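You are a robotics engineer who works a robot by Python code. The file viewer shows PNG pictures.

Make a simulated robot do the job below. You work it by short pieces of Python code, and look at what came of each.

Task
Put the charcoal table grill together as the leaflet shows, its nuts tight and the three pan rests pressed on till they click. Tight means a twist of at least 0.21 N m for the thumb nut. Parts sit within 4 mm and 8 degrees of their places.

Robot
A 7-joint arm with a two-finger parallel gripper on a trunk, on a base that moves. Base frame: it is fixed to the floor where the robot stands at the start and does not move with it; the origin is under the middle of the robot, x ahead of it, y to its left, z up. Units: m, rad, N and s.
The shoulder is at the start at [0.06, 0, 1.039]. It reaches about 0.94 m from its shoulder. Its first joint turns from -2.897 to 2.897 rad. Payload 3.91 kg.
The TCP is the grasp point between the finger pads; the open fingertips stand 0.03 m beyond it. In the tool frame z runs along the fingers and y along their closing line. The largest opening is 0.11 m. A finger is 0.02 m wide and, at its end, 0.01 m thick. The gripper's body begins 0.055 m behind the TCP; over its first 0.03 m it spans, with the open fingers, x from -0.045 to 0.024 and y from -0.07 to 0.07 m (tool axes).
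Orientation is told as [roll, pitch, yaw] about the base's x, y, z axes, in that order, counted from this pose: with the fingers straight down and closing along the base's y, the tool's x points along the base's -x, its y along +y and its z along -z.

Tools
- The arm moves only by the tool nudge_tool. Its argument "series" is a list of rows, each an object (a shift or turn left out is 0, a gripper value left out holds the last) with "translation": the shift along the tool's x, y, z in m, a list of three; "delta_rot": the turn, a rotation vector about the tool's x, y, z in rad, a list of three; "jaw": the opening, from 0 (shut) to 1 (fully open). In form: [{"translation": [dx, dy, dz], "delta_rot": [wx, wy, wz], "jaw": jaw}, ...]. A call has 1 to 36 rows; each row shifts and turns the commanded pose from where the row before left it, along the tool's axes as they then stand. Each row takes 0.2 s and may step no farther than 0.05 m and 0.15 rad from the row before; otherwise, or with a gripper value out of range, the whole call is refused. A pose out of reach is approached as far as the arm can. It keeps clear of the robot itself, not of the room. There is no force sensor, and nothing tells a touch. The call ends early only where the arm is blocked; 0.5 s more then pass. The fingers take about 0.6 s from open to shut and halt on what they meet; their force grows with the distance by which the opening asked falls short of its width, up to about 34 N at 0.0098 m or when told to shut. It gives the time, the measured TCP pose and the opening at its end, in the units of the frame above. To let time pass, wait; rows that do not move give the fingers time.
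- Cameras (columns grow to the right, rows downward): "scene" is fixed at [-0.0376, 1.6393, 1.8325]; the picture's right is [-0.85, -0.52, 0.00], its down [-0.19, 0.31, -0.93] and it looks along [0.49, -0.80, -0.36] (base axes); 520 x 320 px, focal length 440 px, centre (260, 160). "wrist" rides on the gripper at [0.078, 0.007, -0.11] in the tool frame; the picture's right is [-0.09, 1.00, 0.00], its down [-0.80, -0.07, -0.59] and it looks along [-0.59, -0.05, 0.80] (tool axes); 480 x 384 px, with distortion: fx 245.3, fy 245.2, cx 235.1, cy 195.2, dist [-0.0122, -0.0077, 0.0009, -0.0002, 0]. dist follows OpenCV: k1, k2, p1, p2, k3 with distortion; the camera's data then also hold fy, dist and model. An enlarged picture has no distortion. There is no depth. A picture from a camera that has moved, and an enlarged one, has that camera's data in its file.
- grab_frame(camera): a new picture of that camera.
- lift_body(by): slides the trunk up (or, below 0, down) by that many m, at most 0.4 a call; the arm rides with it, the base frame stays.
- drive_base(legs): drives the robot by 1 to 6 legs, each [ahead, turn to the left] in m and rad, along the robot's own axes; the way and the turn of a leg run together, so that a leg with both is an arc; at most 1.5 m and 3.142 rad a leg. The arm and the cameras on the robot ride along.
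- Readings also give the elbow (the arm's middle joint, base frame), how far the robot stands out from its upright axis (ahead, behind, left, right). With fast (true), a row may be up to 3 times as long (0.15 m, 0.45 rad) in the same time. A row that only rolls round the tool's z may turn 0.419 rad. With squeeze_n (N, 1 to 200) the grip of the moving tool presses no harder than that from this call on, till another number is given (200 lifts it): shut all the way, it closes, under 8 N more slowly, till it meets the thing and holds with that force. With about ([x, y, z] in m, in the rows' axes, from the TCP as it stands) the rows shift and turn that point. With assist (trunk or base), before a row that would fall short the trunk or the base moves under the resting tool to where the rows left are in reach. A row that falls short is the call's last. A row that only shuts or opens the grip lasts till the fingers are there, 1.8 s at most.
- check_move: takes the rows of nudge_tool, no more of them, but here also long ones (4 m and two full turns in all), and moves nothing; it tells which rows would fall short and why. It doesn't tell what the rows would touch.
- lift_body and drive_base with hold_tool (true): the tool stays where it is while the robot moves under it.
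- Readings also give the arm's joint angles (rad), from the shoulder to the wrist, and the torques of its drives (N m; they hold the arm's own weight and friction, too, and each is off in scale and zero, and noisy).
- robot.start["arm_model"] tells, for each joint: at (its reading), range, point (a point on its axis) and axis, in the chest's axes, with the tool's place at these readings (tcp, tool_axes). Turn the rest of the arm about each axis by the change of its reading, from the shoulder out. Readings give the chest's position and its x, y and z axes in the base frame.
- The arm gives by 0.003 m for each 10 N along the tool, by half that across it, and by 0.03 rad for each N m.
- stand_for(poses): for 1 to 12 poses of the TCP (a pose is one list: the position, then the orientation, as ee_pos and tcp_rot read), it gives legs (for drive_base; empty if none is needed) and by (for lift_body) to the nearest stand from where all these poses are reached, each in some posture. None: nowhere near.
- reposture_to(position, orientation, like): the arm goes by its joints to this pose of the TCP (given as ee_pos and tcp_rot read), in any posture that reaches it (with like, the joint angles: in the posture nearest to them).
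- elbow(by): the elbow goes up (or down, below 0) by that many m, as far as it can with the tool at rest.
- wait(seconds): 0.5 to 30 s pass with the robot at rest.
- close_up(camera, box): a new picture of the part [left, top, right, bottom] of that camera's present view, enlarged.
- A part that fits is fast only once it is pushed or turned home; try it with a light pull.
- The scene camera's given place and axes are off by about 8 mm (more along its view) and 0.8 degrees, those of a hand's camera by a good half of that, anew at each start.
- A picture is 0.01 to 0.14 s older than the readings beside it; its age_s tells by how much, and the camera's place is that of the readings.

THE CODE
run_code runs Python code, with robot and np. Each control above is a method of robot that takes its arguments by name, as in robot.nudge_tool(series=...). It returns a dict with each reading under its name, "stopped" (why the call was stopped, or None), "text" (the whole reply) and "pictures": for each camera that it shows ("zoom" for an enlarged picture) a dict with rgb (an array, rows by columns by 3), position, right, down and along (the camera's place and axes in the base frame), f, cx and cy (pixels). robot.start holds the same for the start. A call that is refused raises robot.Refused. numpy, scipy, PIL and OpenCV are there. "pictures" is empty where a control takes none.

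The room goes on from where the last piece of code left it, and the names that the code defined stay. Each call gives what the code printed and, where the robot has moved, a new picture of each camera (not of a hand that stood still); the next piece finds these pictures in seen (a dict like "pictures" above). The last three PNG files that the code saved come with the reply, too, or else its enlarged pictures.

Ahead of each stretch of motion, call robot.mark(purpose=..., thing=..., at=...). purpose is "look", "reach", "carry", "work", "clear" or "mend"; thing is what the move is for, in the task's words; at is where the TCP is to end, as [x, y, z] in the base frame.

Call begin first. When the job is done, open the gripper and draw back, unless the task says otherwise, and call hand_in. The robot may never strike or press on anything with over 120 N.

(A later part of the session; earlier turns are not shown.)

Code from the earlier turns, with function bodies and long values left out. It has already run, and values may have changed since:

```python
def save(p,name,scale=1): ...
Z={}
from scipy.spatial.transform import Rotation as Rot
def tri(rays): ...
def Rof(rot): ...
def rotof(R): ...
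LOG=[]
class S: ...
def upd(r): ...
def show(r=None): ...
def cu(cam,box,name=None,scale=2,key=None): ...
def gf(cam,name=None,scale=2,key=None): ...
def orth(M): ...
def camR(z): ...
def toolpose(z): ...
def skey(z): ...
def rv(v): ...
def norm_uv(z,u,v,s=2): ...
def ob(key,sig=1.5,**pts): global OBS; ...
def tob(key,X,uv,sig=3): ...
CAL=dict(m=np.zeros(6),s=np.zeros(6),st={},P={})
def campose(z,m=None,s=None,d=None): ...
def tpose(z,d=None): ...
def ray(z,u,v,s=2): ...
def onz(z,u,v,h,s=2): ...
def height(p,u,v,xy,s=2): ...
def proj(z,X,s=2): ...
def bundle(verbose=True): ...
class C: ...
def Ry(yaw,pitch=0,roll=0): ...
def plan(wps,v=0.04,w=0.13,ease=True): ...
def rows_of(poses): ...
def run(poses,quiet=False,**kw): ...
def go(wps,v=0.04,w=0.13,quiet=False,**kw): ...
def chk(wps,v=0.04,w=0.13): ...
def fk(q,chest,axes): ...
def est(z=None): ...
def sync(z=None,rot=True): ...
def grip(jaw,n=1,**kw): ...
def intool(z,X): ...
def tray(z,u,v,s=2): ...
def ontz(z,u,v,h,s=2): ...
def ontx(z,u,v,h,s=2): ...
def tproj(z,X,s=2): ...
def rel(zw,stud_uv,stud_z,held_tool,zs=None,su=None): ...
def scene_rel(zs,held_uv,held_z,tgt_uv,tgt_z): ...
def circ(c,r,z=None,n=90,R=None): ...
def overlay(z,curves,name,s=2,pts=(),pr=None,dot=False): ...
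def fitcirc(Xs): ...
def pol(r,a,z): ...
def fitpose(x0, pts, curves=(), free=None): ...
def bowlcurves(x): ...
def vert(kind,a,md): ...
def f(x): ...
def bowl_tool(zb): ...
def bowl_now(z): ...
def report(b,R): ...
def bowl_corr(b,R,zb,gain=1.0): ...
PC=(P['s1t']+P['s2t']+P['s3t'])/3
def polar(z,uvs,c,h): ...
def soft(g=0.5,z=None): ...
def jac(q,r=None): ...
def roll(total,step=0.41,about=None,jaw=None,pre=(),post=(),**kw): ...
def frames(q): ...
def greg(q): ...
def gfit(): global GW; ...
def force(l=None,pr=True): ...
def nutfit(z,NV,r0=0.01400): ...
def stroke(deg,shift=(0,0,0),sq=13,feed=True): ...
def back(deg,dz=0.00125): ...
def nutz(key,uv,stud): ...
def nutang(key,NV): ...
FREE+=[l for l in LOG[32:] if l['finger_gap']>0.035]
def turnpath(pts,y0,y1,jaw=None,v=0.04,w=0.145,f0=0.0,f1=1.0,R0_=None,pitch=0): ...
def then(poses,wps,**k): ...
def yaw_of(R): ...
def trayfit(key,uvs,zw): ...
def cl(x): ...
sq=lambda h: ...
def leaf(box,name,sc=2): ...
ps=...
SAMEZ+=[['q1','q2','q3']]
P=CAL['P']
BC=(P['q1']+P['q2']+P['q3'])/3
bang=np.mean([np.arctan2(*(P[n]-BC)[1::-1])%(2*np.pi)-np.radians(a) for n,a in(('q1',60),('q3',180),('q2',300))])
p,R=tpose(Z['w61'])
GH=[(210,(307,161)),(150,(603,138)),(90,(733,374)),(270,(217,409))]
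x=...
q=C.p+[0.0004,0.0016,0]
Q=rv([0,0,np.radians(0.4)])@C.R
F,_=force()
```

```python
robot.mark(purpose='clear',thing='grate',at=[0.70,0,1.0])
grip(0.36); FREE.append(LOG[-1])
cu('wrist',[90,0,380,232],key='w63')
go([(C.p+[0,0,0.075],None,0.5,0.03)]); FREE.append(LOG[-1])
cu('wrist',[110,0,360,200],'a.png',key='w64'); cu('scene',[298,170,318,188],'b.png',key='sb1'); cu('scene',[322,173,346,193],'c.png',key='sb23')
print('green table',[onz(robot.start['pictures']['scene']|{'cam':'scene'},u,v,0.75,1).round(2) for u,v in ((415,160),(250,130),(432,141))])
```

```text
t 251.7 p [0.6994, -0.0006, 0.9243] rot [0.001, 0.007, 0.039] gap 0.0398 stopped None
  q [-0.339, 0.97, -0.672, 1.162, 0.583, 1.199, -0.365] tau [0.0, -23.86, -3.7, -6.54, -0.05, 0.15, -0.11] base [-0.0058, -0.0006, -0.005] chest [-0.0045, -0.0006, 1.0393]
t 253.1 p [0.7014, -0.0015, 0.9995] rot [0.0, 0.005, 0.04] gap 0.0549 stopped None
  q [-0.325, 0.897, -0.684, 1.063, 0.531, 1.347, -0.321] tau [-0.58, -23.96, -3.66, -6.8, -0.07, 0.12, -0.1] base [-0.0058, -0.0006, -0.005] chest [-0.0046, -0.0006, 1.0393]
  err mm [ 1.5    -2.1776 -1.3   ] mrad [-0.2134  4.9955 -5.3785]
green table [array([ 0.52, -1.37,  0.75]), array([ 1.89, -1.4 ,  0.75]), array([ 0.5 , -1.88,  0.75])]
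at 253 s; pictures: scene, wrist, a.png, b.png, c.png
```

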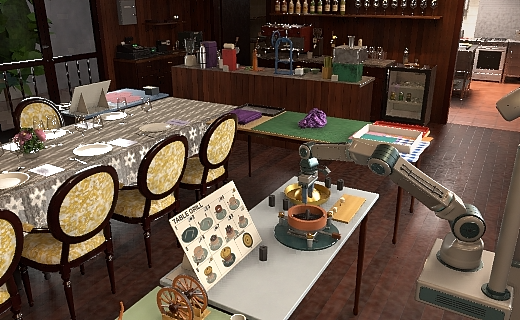

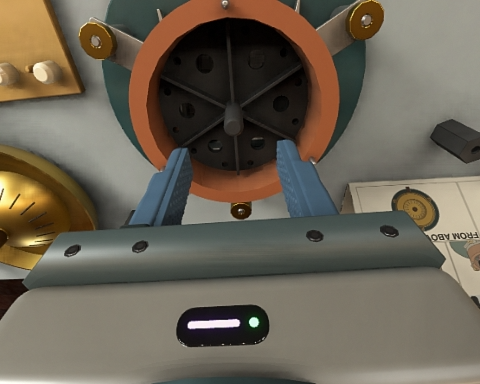

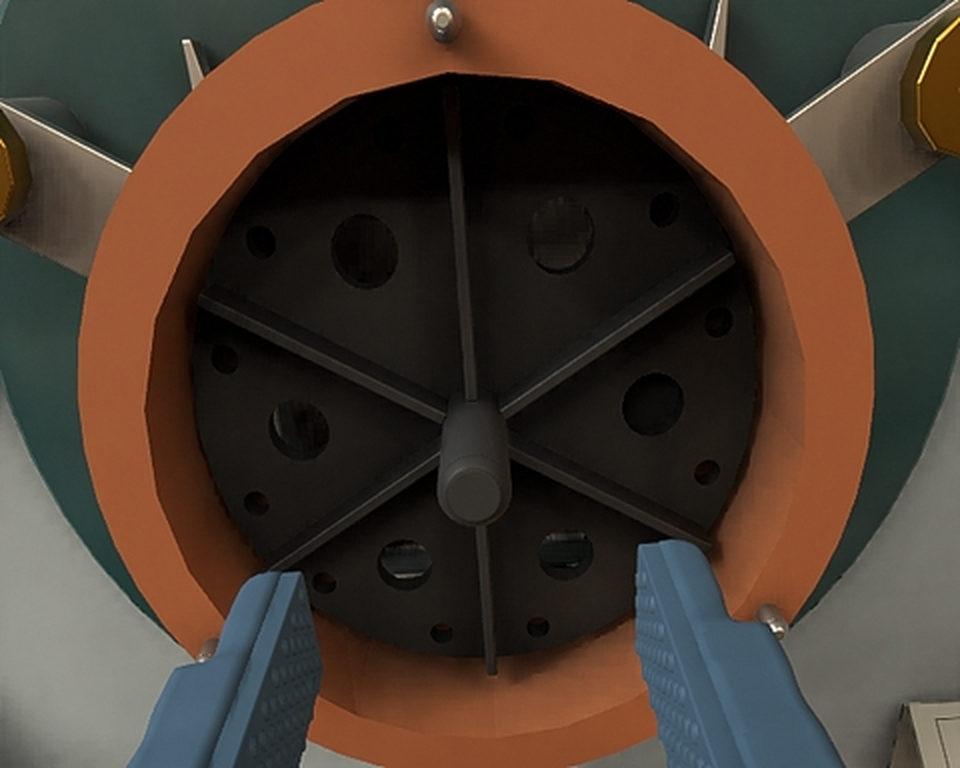

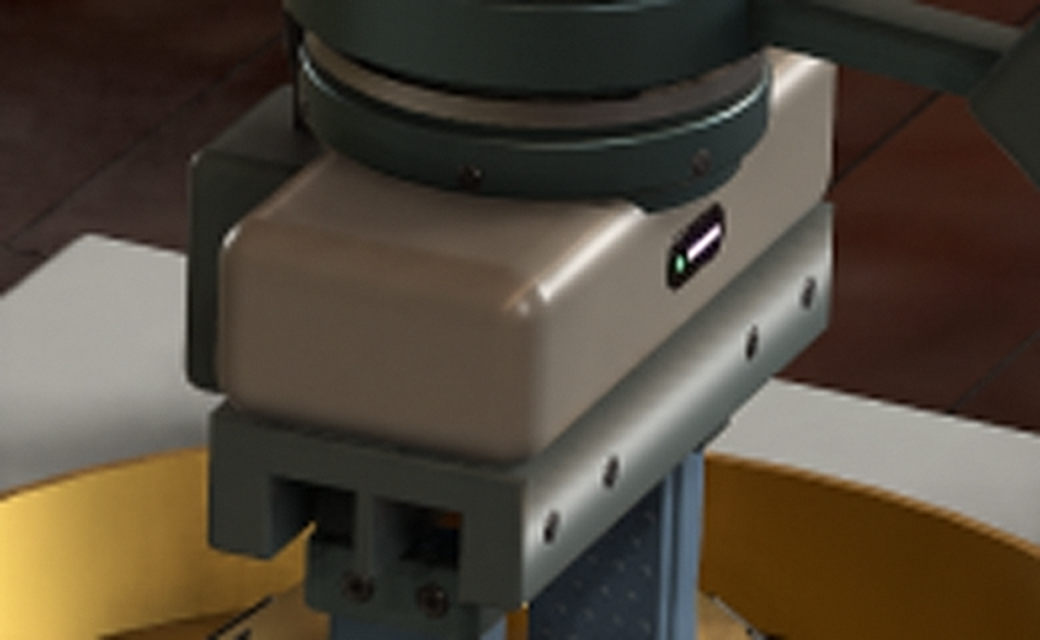

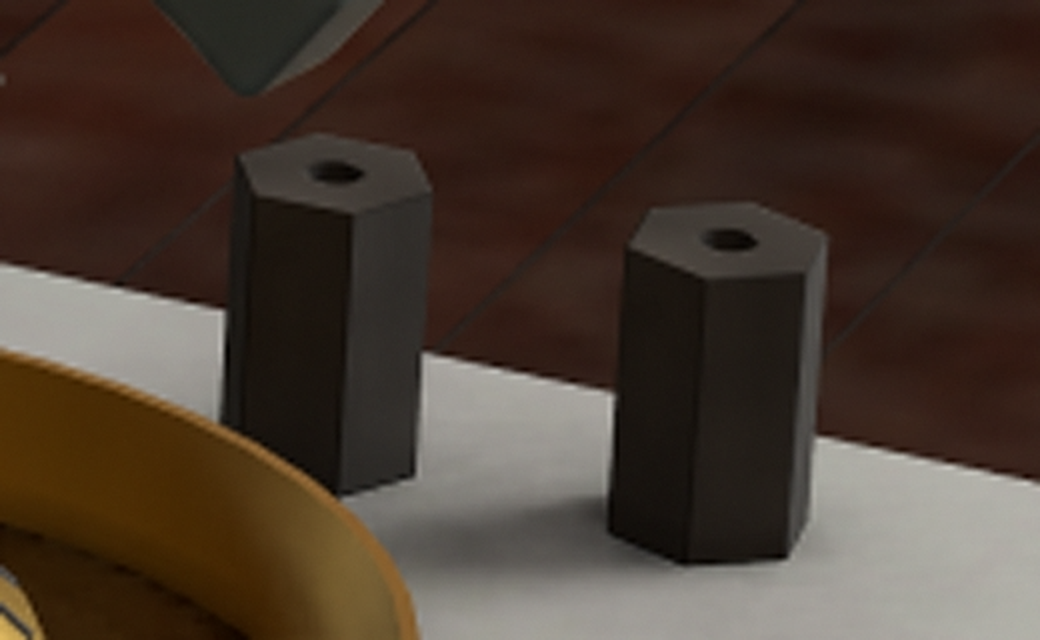

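```python
ob('w64',sig=2,q3=(442,20),q1=(780,629),u3=(186,42)); bundle(False); P=CAL['P']
GH=[(210,(365,251)),(150,(560,235)),(90,(653,404)),(270,(299,430)),(330,(405,565)),(30,(566,555))]
XG=fitpose(np.r_[.7,0,.866,0,0,0.02],[(Z['w64'],pol(.046,a,0),uv,2) for a,uv in GH]+[(Z['w64'],np.array([0,0,.0552]),(474,495),3)])
T=0.7988
def hexfit(z,top,bot=None,h=None):
    if bot is not None:
        hs=[height(z,*t,onz(z,*b,T)) for t,b in bot]; print('  top z',np.round(hs,4))
    h=h or 0.8545
    X=np.array([onz(z,*uv,h) for uv in top]); c,r=fitcirc(X); d=X[:,:2]-c
    a=(np.degrees(np.angle(np.exp(6j*np.arctan2(d[:,1],d[:,0])).sum())/6)+30)%60
    print('  centre',c,'R',r.round(4),'flat normal',a.round(1)); return c,a
BQ={}
BQ['b6']=hexfit(Z['sb6'],[(338,174),(356,103),(486,75),(602,124),(584,196),(454,225)],[((338,174),(337,546)),((454,225),(451,596)),((584,196),(581,563))])
BQ['b4']=hexfit(Z['sb45'],[(262,149),(278,110),(369,98),(446,126),(429,167),(337,180)],[((262,149),(258,416)),((337,180),(333,446)),((429,167),(426,433))])
BQ['b5']=hexfit(Z['sb45'],[(656,235),(712,199),(814,203),(855,244),(799,279),(697,274)],[((656,235),(650,502)),((697,274),(693,541))])
BQ['b2']=hexfit(Z['sb23'],[(236,156),(315,134),(413,150),(432,190),(353,213),(255,196)],[((353,213),(340,496)),((432,190),(416,475))])
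BQ['b3']=hexfit(Z['sb23'],[(627,246),(652,207),(752,201),(828,235),(806,273),(706,280)],[((627,246),(608,531)),((706,280),(688,564)),((806,273),(787,557))])
print(hexfit(Z['w10b'],[(188,386),(298,389),(377,462),(357,531),(255,529),(171,459)],[((188,386),(343,236)),((298,389),(434,238)),((377,462),(501,307))]))
print('b1',onz(Z['s_all'],632,90,.8545))
```

```text
cost 49.2 n 236
mount [-0.0037  0.     -0.0006  0.0012  0.0053  0.0007] [0.0003 0.0002 0.0004 0.0014 0.001  0.0009]
scene [0.0036 0.0032 0.0098 0.0085 0.0072 0.004 ] [0.0026 0.0032 0.0037 0.0015 0.0013 0.0016]
pose [ 0.6984 -0.0006  0.8672] rpy deg [ 0.1177 -0.1555  1.5205] sd [0.0003 0.0002 0.0011 0.0105 0.0105 0.0047] 
 res [-0.3  0.2  0.3  0.2  0.1 -0.  -0.  -0.1 -0.2  0.1  0.1 -0.3 -0.1 -0.2]
  top z [0.8544 0.854  0.8536]
  centre [0.7613 0.2839] R 0.0181 flat normal 22.8
  top z [0.8538 0.8534 0.8535]
  centre [ 0.9767 -0.166 ] R 0.0182 flat normal 18.8
  top z [0.8532 0.8529]
  centre [ 0.8928 -0.1667] R 0.0184 flat normal 54.0
  top z [0.8532 0.8538]
  centre [ 0.8193 -0.5318] R 0.0182 flat normal 34.7
  top z [0.8534 0.853  0.853 ]
  centre [ 0.7485 -0.5392] R 0.0184 flat normal 8.6
  top z [0.8529 0.8527 0.8528]
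  centre [ 0.893  -0.1684] R 0.0181 flat normal 53.3
(array([ 0.893 , -0.1684]), np.float64(53.28899427432626))
b1 [ 0.9608 -0.5227  0.8545]
at 253 s; pictures: none, as the robot has not moved
```

```python
robot.mark(purpose='reach',thing='briquette',at=[*BQ['b4'][0],0.868])
z0=gf('wrist'); p0,R0_=tpose(z0)
r=robot.drive_base(legs=[[0,-1.4],[0.39,1.4]]); upd(r); show(); print(r['stands out'])
z1=gf('wrist','a.png',key='w65f'); p1,R1_=tpose(z1); print(p1,Rot.from_matrix(R1_@R0_.T).as_rotvec())
C.p=p1.copy(); C.R=rv([0,0,Rot.from_matrix(R1_@R0_.T).as_rotvec()[2]])@C.R
cu('scene',[298,170,318,188],'b.png',key='sb1')
```

```text
t 260.9 p [0.977, -0.2333, 1.0001] rot [0.005, -0.001, 0.041] gap 0.0549 stopped None
  q [-0.335, 0.901, -0.707, 1.075, 0.555, 1.342, -0.335] tau [-0.04, -23.46, -3.91, -6.58, -0.05, 0.08, -0.11] base [0.2669, -0.2333, -0.005] chest [0.2717, -0.2323, 1.0393]
[0.754, 0.252, 0.258, 0.258]
[ 0.9774 -0.2331  0.9998] [ 0.0063 -0.0063 -0.0007]
at 261 s; pictures: scene, wrist, a.png, b.png
```

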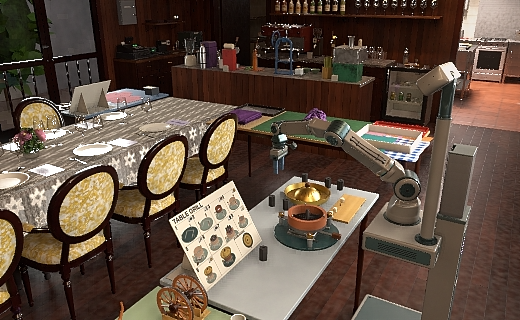

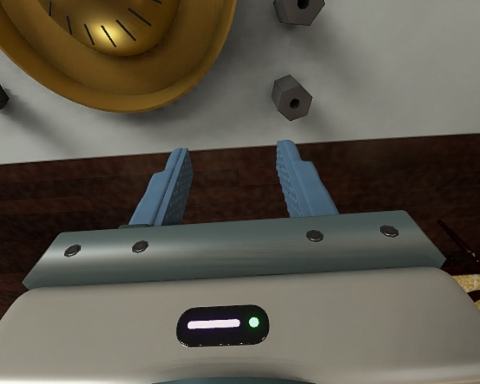

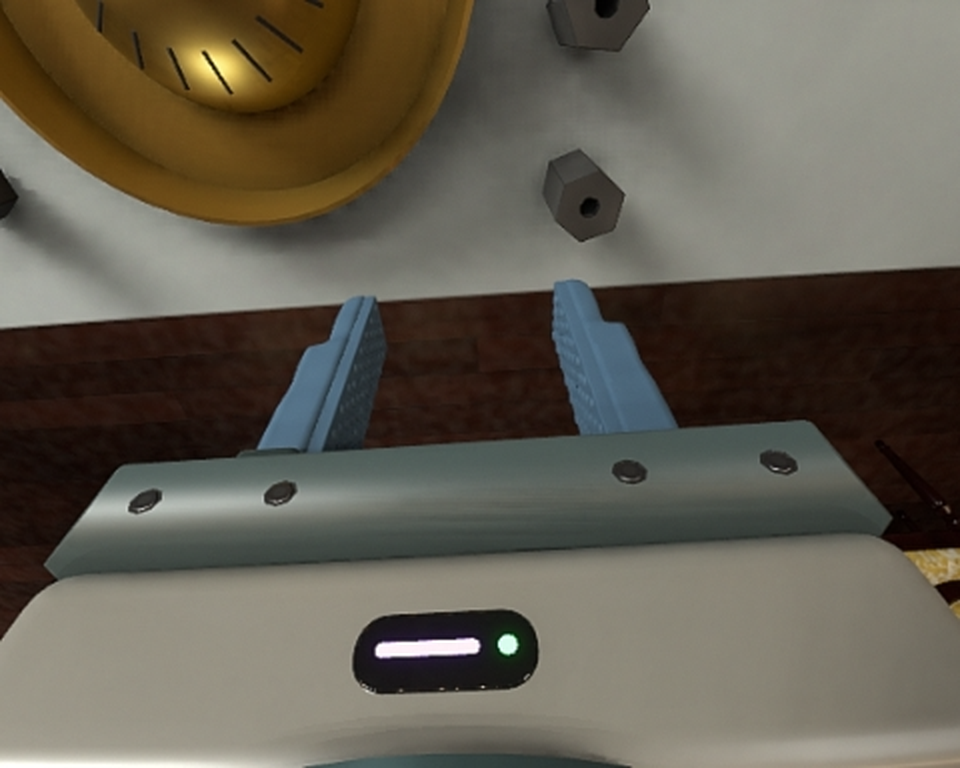

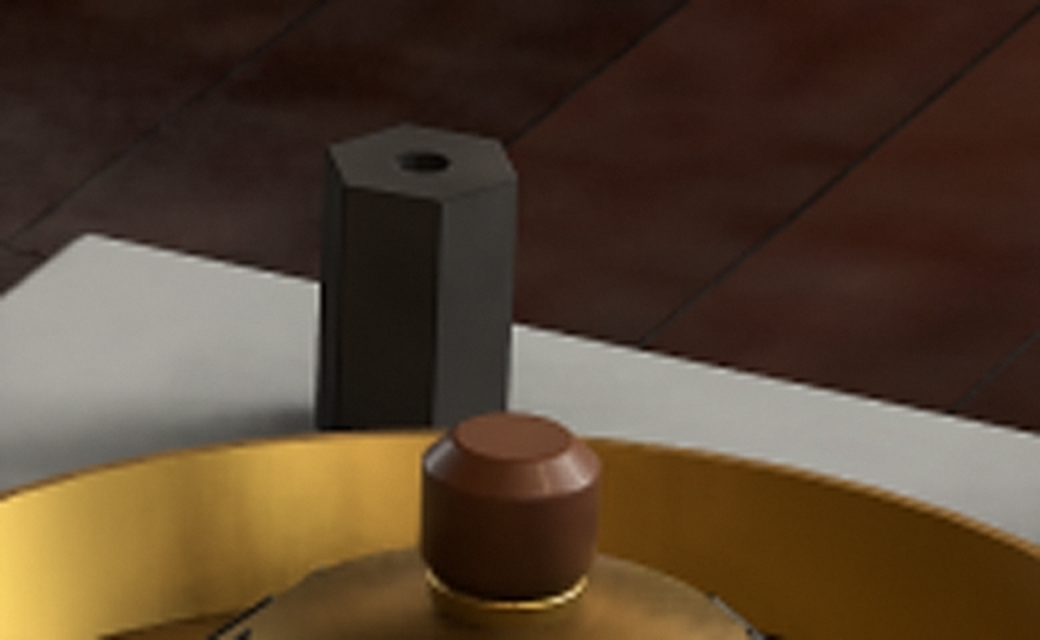

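```python
HT=0.8533
for k,(z,top) in dict(b6=('sb6',[(338,174),(356,103),(486,75),(602,124),(584,196),(454,225)]),b4=('sb45',[(262,149),(278,110),(369,98),(446,126),(429,167),(337,180)]),b5=('sb45',[(656,235),(712,199),(814,203),(855,244),(799,279),(697,274)]),b2=('sb23',[(236,156),(315,134),(413,150),(432,190),(353,213),(255,196)]),b3=('sb23',[(627,246),(652,207),(752,201),(828,235),(806,273),(706,280)]),b1=('sb1',[(328,147),(404,124),(500,139),(519,178),(443,201),(345,186)])).items():
    print(k); BQ[k]=hexfit(Z[z],top,h=HT)
w=onz(Z['w65f'],590,207,HT); print('wrist b4',w)
def pick_hex(name,yaw_hint,via=(),c=None,v=0.045):
    c0,a=BQ[name]; c=c0 if c is None else c
    yw=np.radians(a-90+60*np.round((yaw_hint-(a-90))/60)); print('yaw',np.degrees(yw))
    robot.mark(purpose='reach',thing='briquette',at=[*c[:2],HT+.015])
    ps=turnpath(list(via)+[[c[0],c[1],0.905]],yaw_of(C.R),yw,jaw=0.47,v=v)
    run(then(ps,[([c[0],c[1],HT+0.0155],None,None,0.013)]))
    z=cu('wrist',[165,105,305,217],'a.png',key='wp_'+name); print('expect',proj(z,[*c[:2],HT]))
pick_hex('b4',-11,c=(w[:2]+BQ['b4'][0])/2)
```

```text
b6
  centre [0.7623 0.2822] R 0.0181 flat normal 22.8
b4
  centre [ 0.978  -0.1683] R 0.0182 flat normal 18.8
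b5
  centre [ 0.8939 -0.1689] R 0.0184 flat normal 54.0
b2
  centre [ 0.8203 -0.5345] R 0.0182 flat normal 34.7
b3
  centre [ 0.7495 -0.5419] R 0.0185 flat normal 8.6
b1
  centre [ 0.9612 -0.5252] R 0.0185 flat normal 37.1
wrist b4 [ 0.979  -0.1689  0.8533]
yaw -11.21696135970889
t 263.3 p [0.9782, -0.1693, 0.8684] rot [0.002, 0.004, -0.197] gap 0.052 stopped None
  q [-0.442, 1.065, -0.688, 1.166, 0.665, 1.127, -0.066] tau [-0.01, -24.72, -4.3, -6.08, 0.01, 0.01, -0.07] base [0.2669, -0.2333, -0.005] chest [0.2716, -0.2324, 1.0392]
  err mm [-0.3139 -0.7182 -0.4   ] mrad [ 2.7421  3.5329 -1.2311]
expect [478.4012 449.4918]
at 263 s; pictures: scene, wrist, a.png
```

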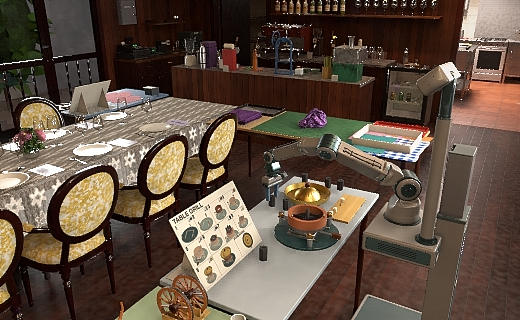

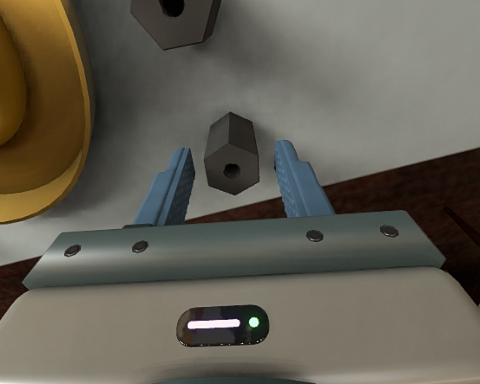

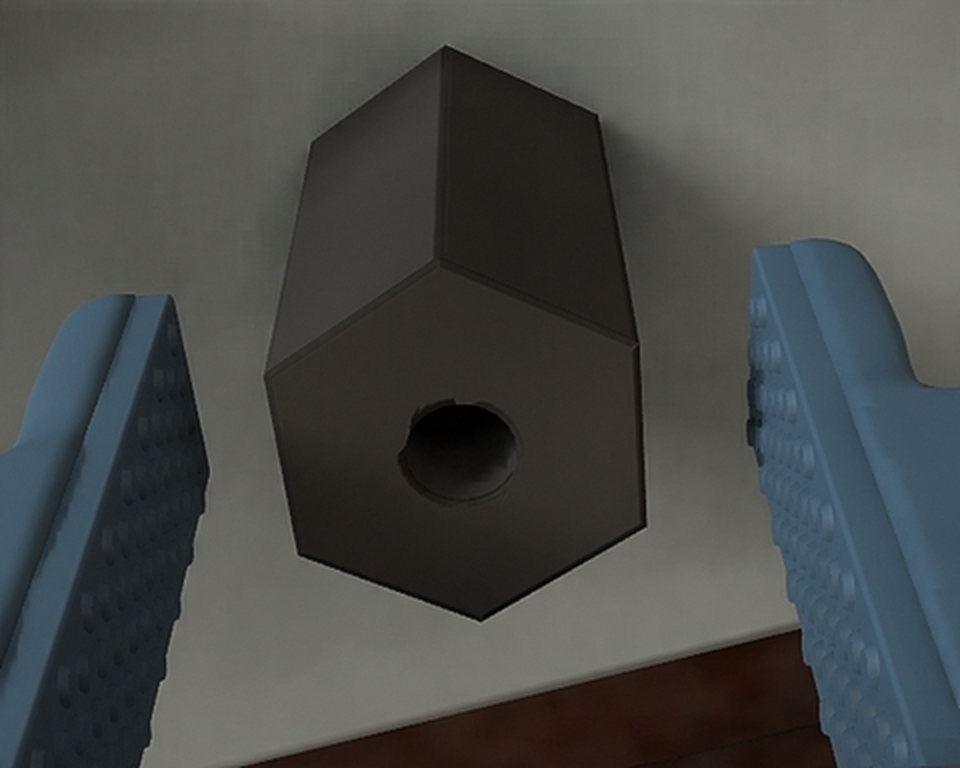

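```python
GC=np.array([0.6993,-0.0004]); GA=1.4
def pocket(a): return GC+0.046*np.array([np.cos(np.radians(a+GA)),np.sin(np.radians(a+GA))])
def carry_hex(name,a,yaw,off=(0,0),via=(),zh=0.992,ztr=1.006):
    grip(0.0,squeeze_n=15)
    t=pocket(a); Rt=Ry(np.radians(yaw+GA)); tp=np.r_[t,0]-Rt@np.array([off[0],off[1],0])
    robot.mark(purpose='carry',thing='briquette',at=[*tp[:2],0.936])
    d=(tp-C.p)[:2]; d/=np.linalg.norm(d)
    pts=[C.p+[0,0,0.05]]+list(via)+[np.r_[tp[:2]-d*0.15,ztr-0.005],np.r_[tp[:2]-d*0.02,ztr],np.r_[tp[:2],zh]]
    run(turnpath(pts,yaw_of(C.R),np.radians(yaw+GA),v=0.045,f0=0.1,f1=0.9))
    z=cu('wrist',[120,20,360,212],'a.png',key='wh_'+name)
    p,R=tpose(z); ins=[]
    cs=[circ(np.r_[pocket(b),0.866],0.008,n=24) for b in range(30,360,60)]
    overlay(z,cs+[np.array([[*GC,.878],[*(GC+0.07*np.array([np.cos(np.radians(b+GA)),np.sin(np.radians(b+GA))])),.878]]) for b in range(0,360,60)],'b.png',dot=False)
    print('held centre by reading',(p+R@np.array([off[0],off[1],0.07]))[:2]-t)
c=ontz(Z['wp_b4'],460,452,0.015); print(c)
carry_hex('b4',270,0,off=(c[0],0))
```

```text
[-0.     -0.0007  0.015 ]
t 264.7 p [0.9787, -0.1689, 0.8685] rot [0.002, 0.004, -0.198] gap 0.0315 stopped None
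  q [-0.442, 1.066, -0.686, 1.162, 0.663, 1.129, -0.065] tau [-0.32, -24.67, -4.39, -5.95, -0.05, 0.01, -0.05] base [0.2669, -0.2333, -0.005] chest [0.2717, -0.2323, 1.0392]
t 267.6 p [0.7017, -0.0456, 0.9921] rot [0.0, -0.001, 0.015] gap 0.0314 stopped None
  q [-1.192, 0.33, -0.846, 2.058, 0.319, 0.883, 0.147] tau [0.12, -12.1, -1.61, -6.67, 0.01, 0.13, -0.13] base [0.2669, -0.2333, -0.005] chest [0.2718, -0.2324, 1.0388]
  err mm [1.3087 0.7871 0.1   ] mrad [ 0.0197 -0.9998 -9.4346]
held centre by reading [0.0011 0.0007]
at 268 s; pictures: scene, wrist, a.png, b.png
```

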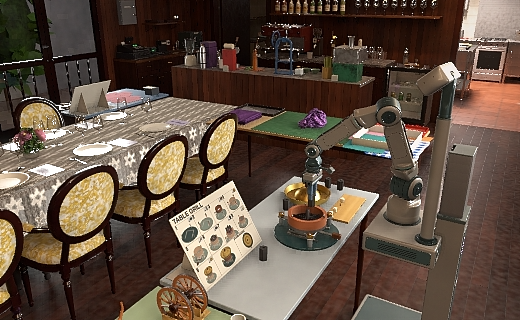

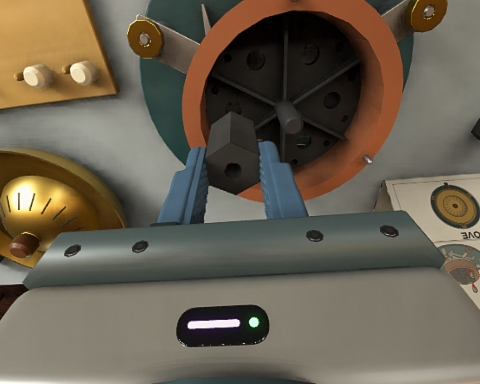

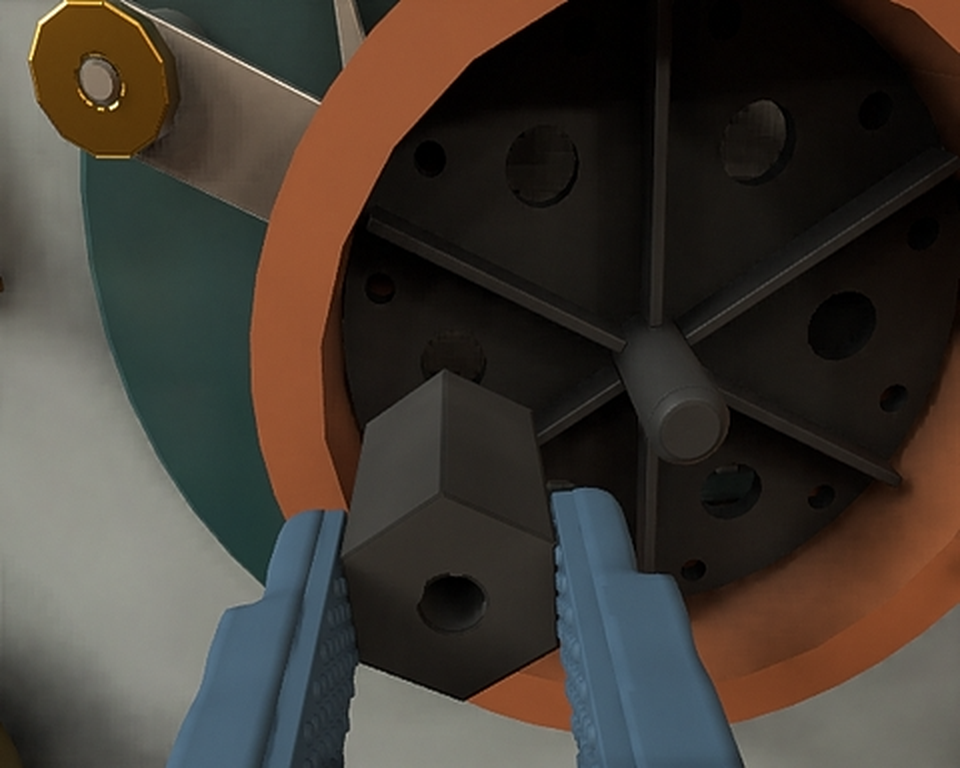

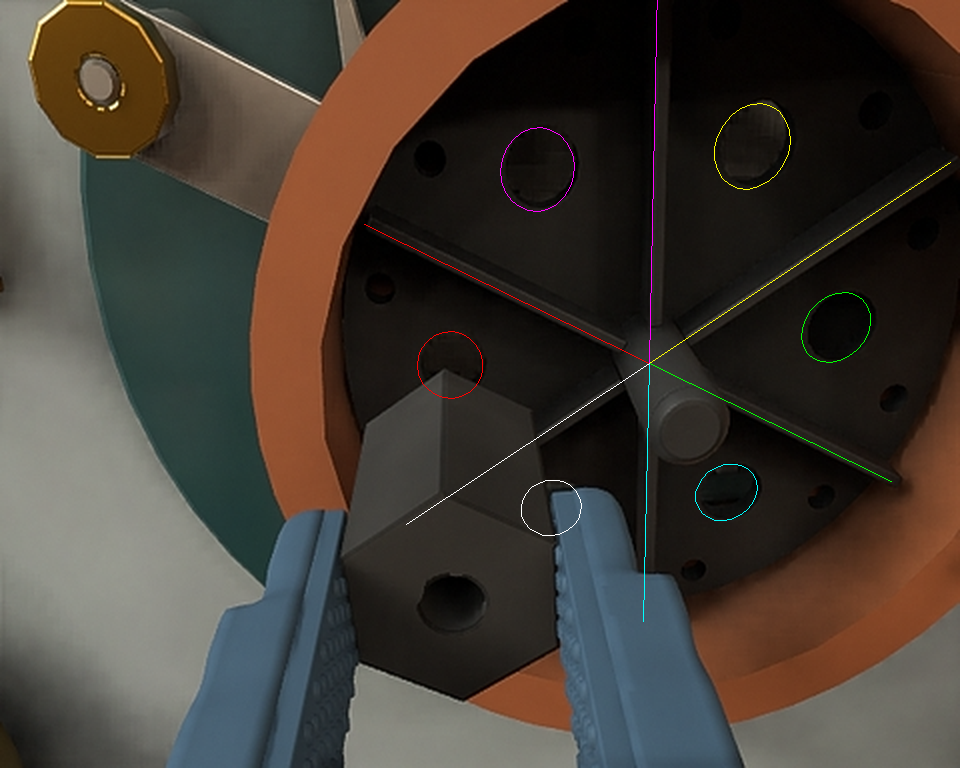

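```python
def set_hex(name,a,refs,off=(0,0,0.015),zd=0.0):
    z=Z['wh_'+name]; p,R=tpose(z)
    e=np.mean([onz(z,*uv,0.866)[:2]-pocket(b) for b,uv in refs.items()],0)
    d=pocket(a)+e-(p+R@np.array([off[0],off[1],0.07]))[:2]; print('correction mm',d*1000)
    assert np.linalg.norm(d)<0.005
    zt=C.p[2]-(p[2]-(0.866+off[2]+0.055))+zd
    q=np.r_[C.p[:2]+d,zt]
    go([(q+[0,0,0.03],None,None,0.018),(q+[0,0,0.006],None,None,0.013),(q,None,None,0.004)]); force()
    robot.mark(purpose='clear',thing='briquette',at=(q+[0,0,0.04]).tolist())
    grip(0.385)
    cu('wrist',[120,20,360,212],'a.png',key='wd_'+name); cu('scene',[288,195,326,225],'b.png',key='sd_'+name)
set_hex('b4',270,{210:(541,166),150:(757,141),90:(841,325),270:(454,363)})
```

```text
correction mm [-1.9228  0.229 ]
t 269.1 p [0.6986, -0.044, 0.9382] rot [0.002, -0.001, 0.015] gap 0.0314 stopped None
  q [-1.127, 0.431, -0.78, 2.117, 0.443, 0.757, 0.045] tau [0.18, -10.65, -1.38, -4.11, 0.0, -0.08, -0.11] base [0.2669, -0.2333, -0.005] chest [0.2719, -0.2316, 1.0403]
  err mm [0.1314 2.1581 2.0327] mrad [ 2.0193 -0.9604 -9.4336]
  force by hand ~ [ 1.6  0.1 -8.3] j7 twist -0.01 res [ 0.43  2.93  0.82  1.17 -0.01 -0.13 -0.01]
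t 269.9 p [0.6995, -0.0443, 0.937] rot [0.0, -0.001, 0.015] gap 0.042 stopped None
  q [-1.126, 0.435, -0.778, 2.119, 0.447, 0.754, 0.044] tau [-0.66, -12.71, -2.26, -4.9, -0.16, 0.04, -0.04] base [0.2669, -0.2333, -0.005] chest [0.272, -0.2316, 1.04]
at 270 s; pictures: scene, wrist, a.png, b.png
```

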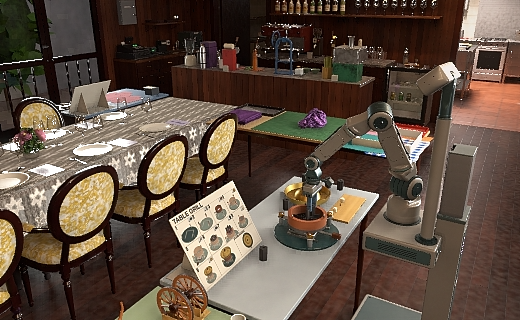

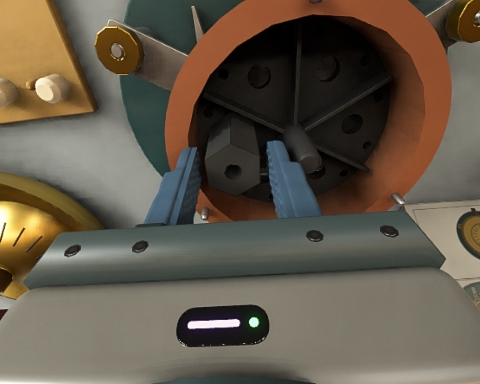

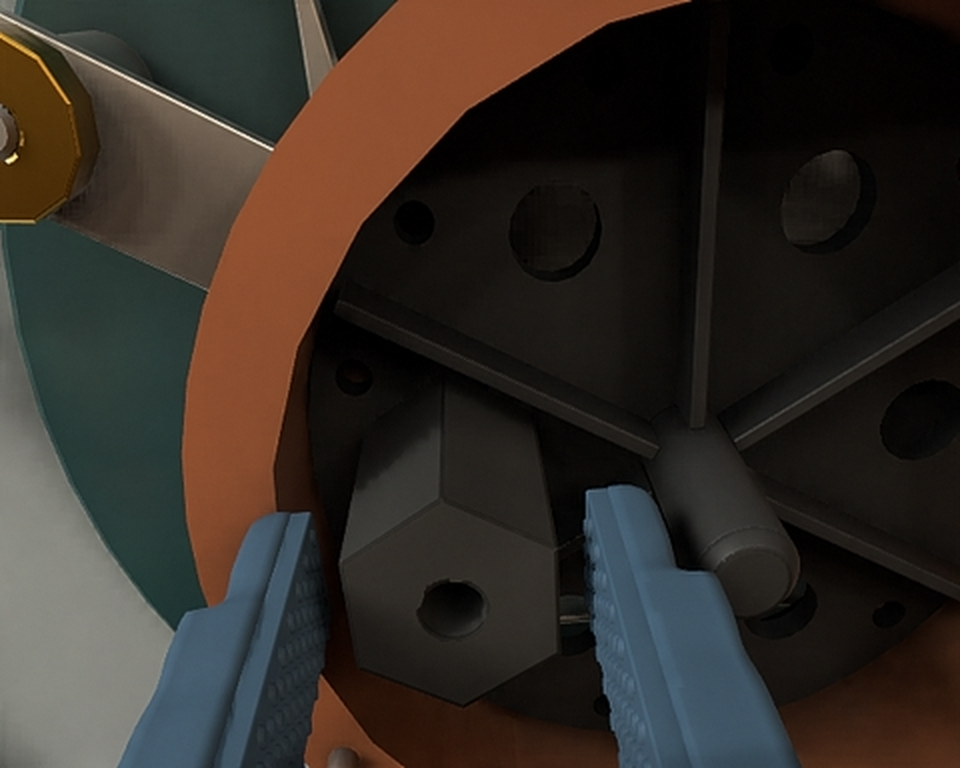

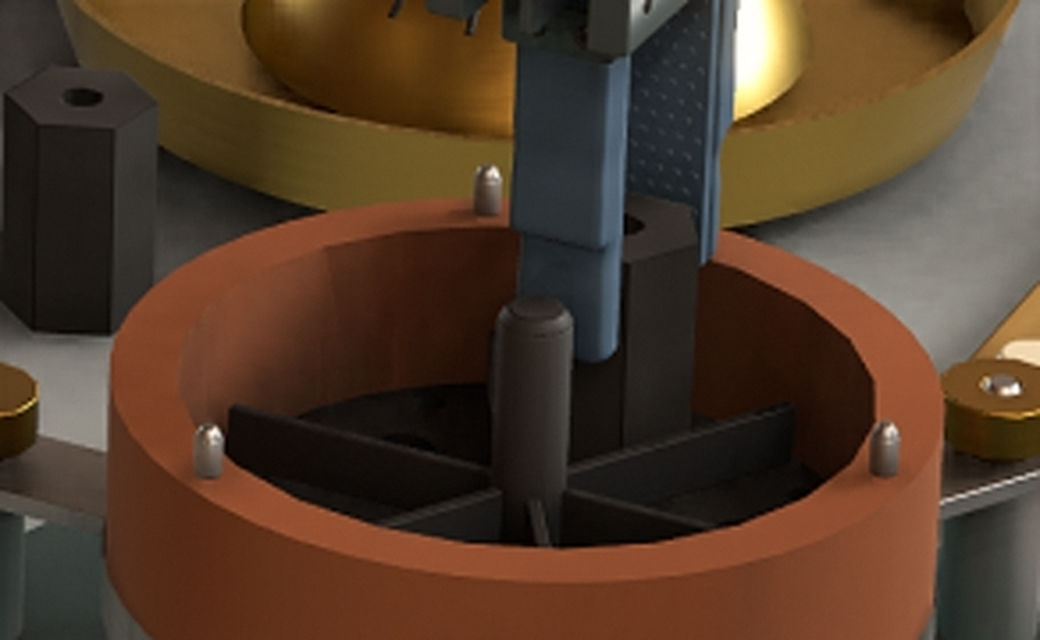

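```python
def check_hex(key,a,hole,post):
    z=Z[key]; A=onz(z,*hole,0.9222); B=onz(z,*post,0.9222); print('offset from place mm',((A-B)[:2]-(pocket(a)-GC))*1000)
check_hex('wd_b4',270,(453,609),(755,582))
print(robot.check_move(series=rows_of(plan([(C.p+[0,0,0.04],None,None),([*BQ['b6'][0],0.92],Ry(-0.125),None),([*BQ['b6'][0],0.868],None,None)],1.0,3.0,False)))['text'])
pick_hex('b6',-7,via=[C.p+[0,0,0.035],[0.72,0.10,0.972],[0.755,0.25,0.935]])
```

```text
offset from place mm [0.2695 0.8615]
every row is in reach
yaw -7.243053231823255
t 273.6 p [0.7647, 0.2844, 0.8707] rot [0.006, -0.001, -0.132] gap 0.051 stopped None
  q [-1.161, 1.11, -0.639, 1.028, 0.62, 1.169, 0.703] tau [-0.42, -25.88, -3.83, -6.21, -0.04, -0.02, -0.17] base [0.2669, -0.2333, -0.005] chest [0.2722, -0.2313, 1.0399]
  err mm [2.4428 2.1787 1.9   ] mrad [ 5.8211 -1.7648 -5.5819]
expect [438.7942 421.8204]
at 274 s; pictures: scene, wrist, a.png
```

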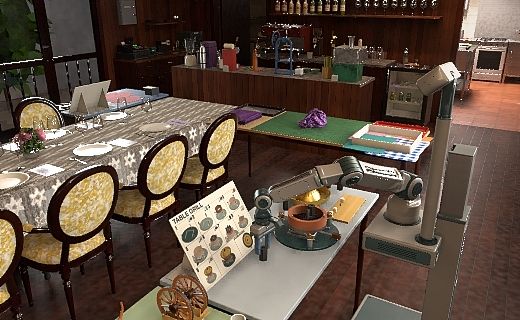

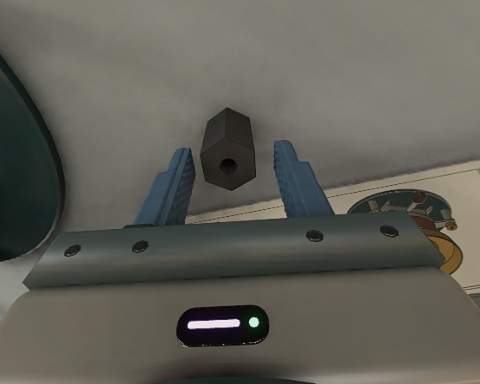

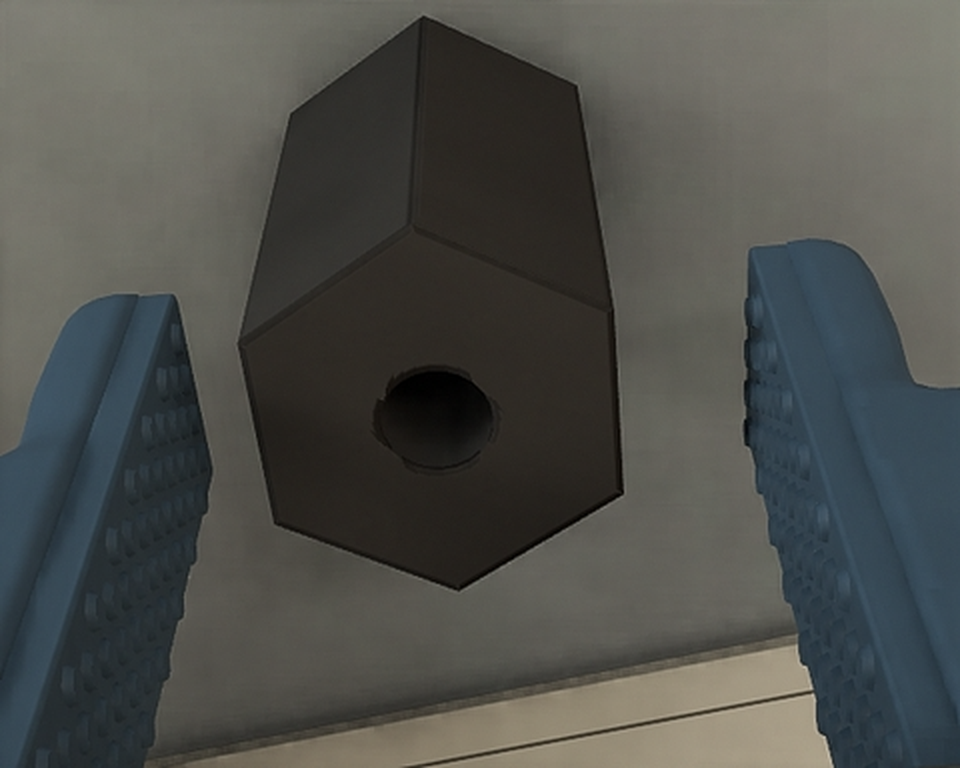

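```python
def hexin(name,top):
    z=Z['wp_'+name]; hs=np.linspace(0.005,0.03,26); rs=[fitcirc([ontz(z,u,v,h) for u,v in top])[1] for h in hs]
    h=np.interp(0.01835,rs,hs); p,R=tpose(z); h2=p[2]-HT; h=(h+2*h2)/3
    X=np.array([ontz(z,u,v,h) for u,v in top]); c,_=fitcirc(X); d=X[:,:2]-c
    a=np.degrees(np.angle(np.exp(6j*np.arctan2(d[:,1],d[:,0])).sum())/6); print('in tool',c,round(h,4),round(h2,4),'twist',a.round(1)); return np.r_[c,h]
def centre(c,h0=0.015):
    d=np.array([c[0],c[1],c[2]-h0])
    if np.linalg.norm(d)>0.0018:
        go([(C.p+C.R@d,None,None)],quiet=True); return np.array([0,0,h0])
    return np.array([c[0],0,c[2]])
c=hexin('b6',[(411,222),(612,309),(624,494),(458,591),(274,524),(239,345)])
soft(0.7); off=centre(c)
carry_hex('b6',90,0,off=off)
```

```text
in tool [ 0.0019 -0.0026] 0.0174 0.0174 twist -0.8
t 276.0 p [0.7621, 0.2832, 0.8679] rot [0.004, 0.001, -0.13] gap 0.0313 stopped None
  q [-1.164, 1.105, -0.635, 1.045, 0.618, 1.161, 0.698] tau [-0.46, -25.7, -4.22, -6.03, 0.0, 0.12, -0.14] base [0.2669, -0.2333, -0.005] chest [0.2721, -0.2314, 1.0399]
t 278.6 p [0.6993, 0.0463, 0.9933] rot [0.002, 0.0, 0.027] gap 0.0313 stopped None
  q [-1.292, 0.447, -0.806, 1.899, 0.394, 0.963, 0.274] tau [-0.46, -14.31, -2.59, -6.13, -0.1, 0.02, -0.07] base [0.2669, -0.2333, -0.005] chest [0.2721, -0.2306, 1.0397]
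  err mm [1.1239 0.7137 1.3   ] mrad [1.9993 0.0514 2.5654]
held centre by reading [0.0004 0.0006]
at 279 s; pictures: scene, wrist, a.png, b.png
```

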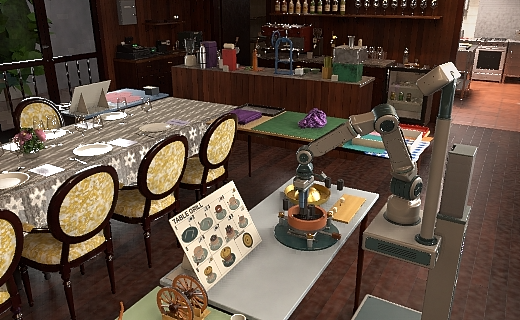

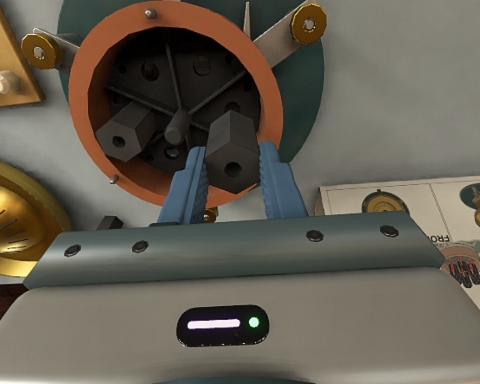

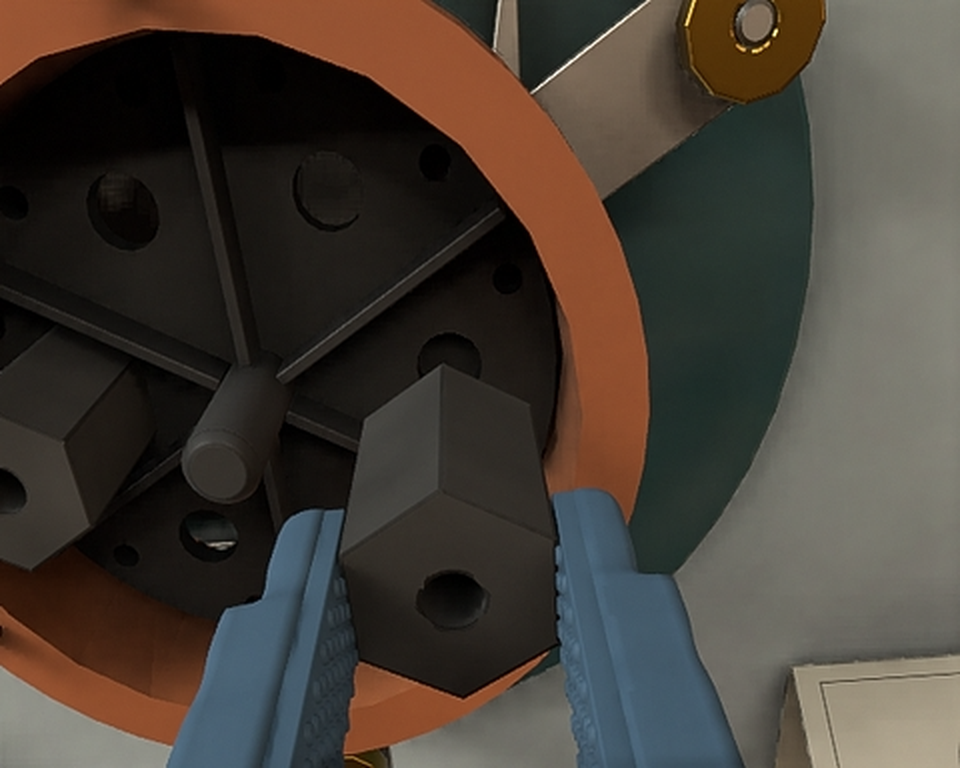

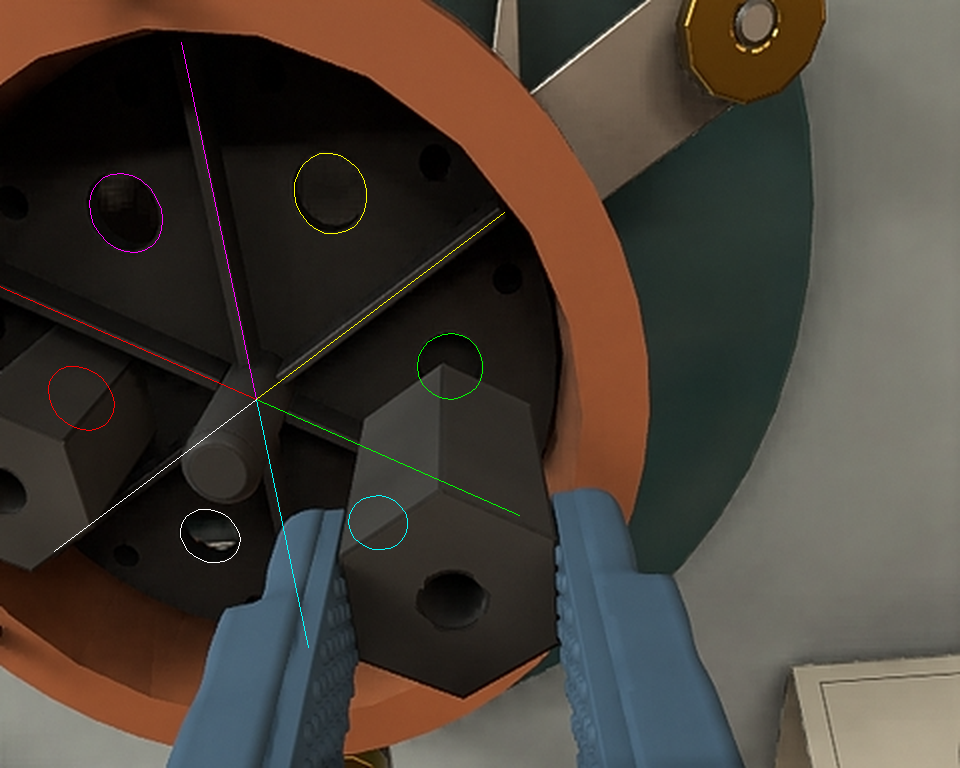

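```python
import inspect
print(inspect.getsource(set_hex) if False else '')
set_hex('b6',90,{210:(123,210),150:(328,191),90:(449,365),330:(209,535)},off=off,zd=0.0013)
print(S['p'],S['gap'])
```

```text
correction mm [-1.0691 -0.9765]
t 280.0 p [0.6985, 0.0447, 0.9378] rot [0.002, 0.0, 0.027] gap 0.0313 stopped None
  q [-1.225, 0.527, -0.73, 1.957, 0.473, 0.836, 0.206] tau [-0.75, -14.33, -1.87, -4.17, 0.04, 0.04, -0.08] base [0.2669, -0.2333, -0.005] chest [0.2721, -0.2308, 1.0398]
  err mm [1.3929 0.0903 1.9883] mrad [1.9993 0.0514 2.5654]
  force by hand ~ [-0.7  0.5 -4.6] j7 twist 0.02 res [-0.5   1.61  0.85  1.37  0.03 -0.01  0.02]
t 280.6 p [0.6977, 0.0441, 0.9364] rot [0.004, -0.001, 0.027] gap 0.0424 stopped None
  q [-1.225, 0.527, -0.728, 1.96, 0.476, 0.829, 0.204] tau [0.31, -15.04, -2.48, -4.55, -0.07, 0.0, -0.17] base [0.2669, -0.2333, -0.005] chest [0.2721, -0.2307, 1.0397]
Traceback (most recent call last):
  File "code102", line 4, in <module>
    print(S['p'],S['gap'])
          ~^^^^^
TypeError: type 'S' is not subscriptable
at 281 s; pictures: scene, wrist, a.png, b.png
```

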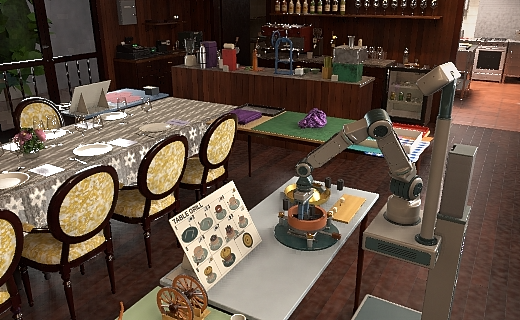

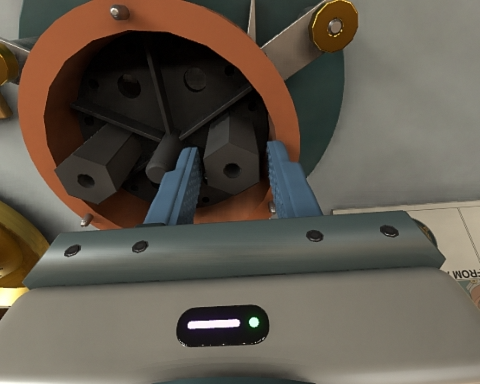

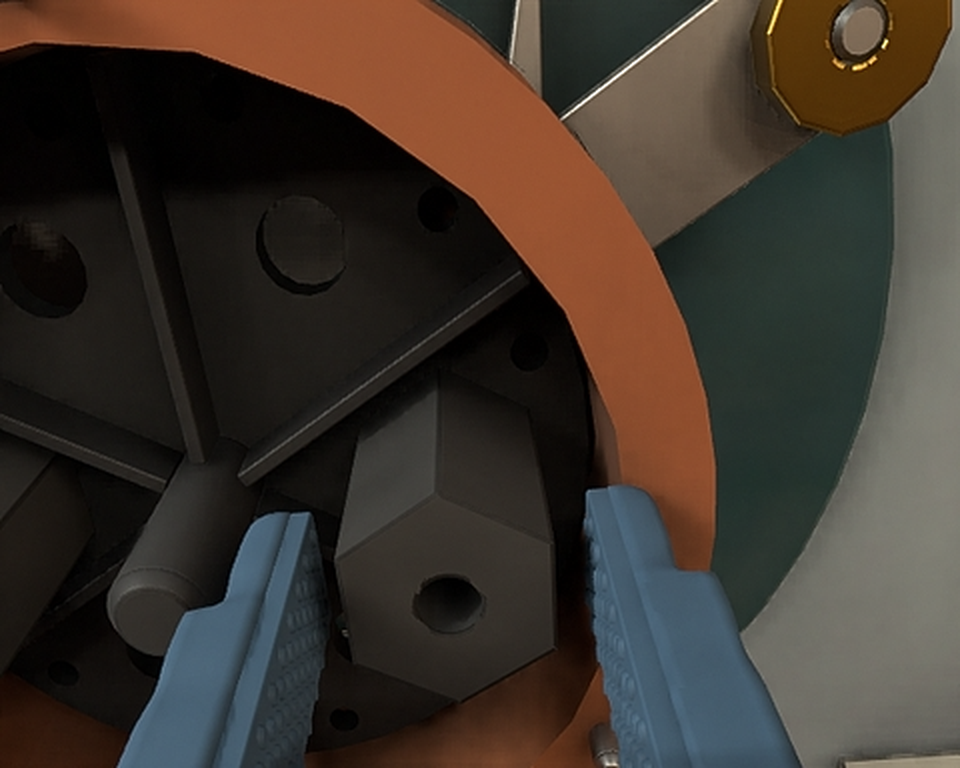

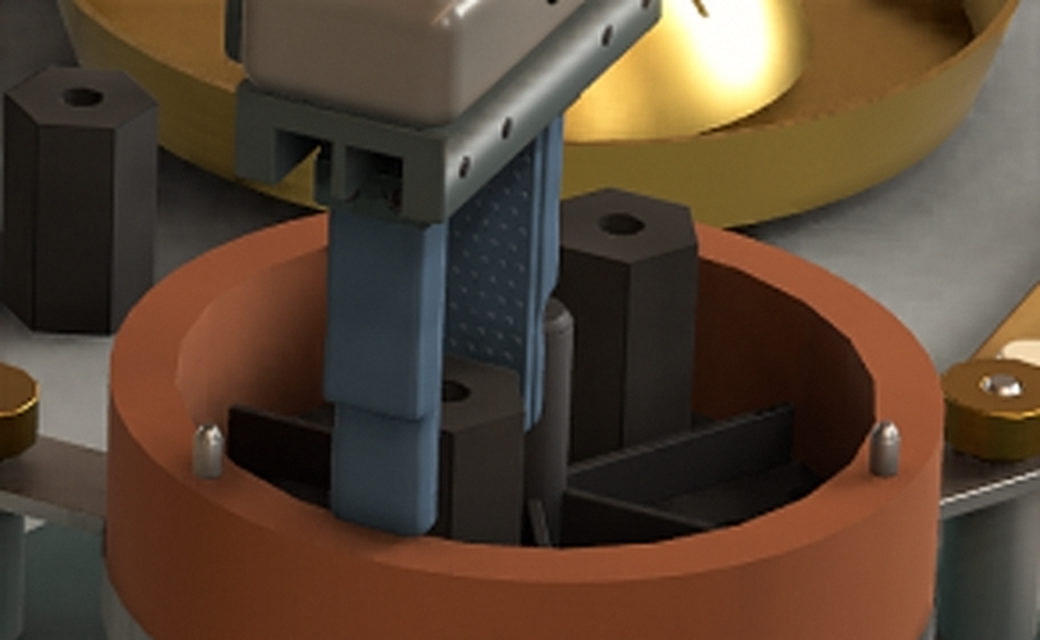

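```python
check_hex('wd_b6',90,(449,603),(151,619))
print(S.p,S.gap,C.p,C.jaw)
print(BQ)
```

```text
offset from place mm [ 1.1675 -0.9057]
[0.6977 0.0441 0.9364] 0.0424 [0.6971 0.0446 0.9358] 0.385
{'b6': (array([0.7623, 0.2822]), np.float64(22.75694676817675)), 'b4': (array([ 0.978 , -0.1683]), np.float64(18.783038640291107)), 'b5': (array([ 0.8939, -0.1689]), np.float64(54.02539539043814)), 'b2': (array([ 0.8203, -0.5345]), np.float64(34.69381115475394)), 'b3': (array([ 0.7495, -0.5419]), np.float64(8.604822448465196)), 'b1': (array([ 0.9612, -0.5252]), np.float64(37.066800428053185))}
at 281 s; pictures: none, as the robot has not moved
```

```python
pick_hex('b5',23.5,via=[C.p+[0,0,0.04],[0.73,0.01,0.985],[0.81,-0.085,0.975],[0.885,-0.16,0.93]])
```

```text
yaw 24.025395390438142
t 284.2 p [0.8946, -0.1677, 0.8695] rot [0.005, 0.0, 0.419] gap 0.0514 stopped None
  q [-0.497, 0.836, -0.579, 1.585, 0.555, 0.892, -0.707] tau [-0.16, -22.01, -3.57, -5.47, -0.05, 0.01, -0.14] base [0.2669, -0.2333, -0.005] chest [0.2724, -0.2307, 1.0398]
  err mm [0.6604 1.2018 0.7   ] mrad [ 4.5672  2.035  -0.3223]
expect [460.7362 439.951 ]
at 284 s; pictures: scene, wrist, a.png
```

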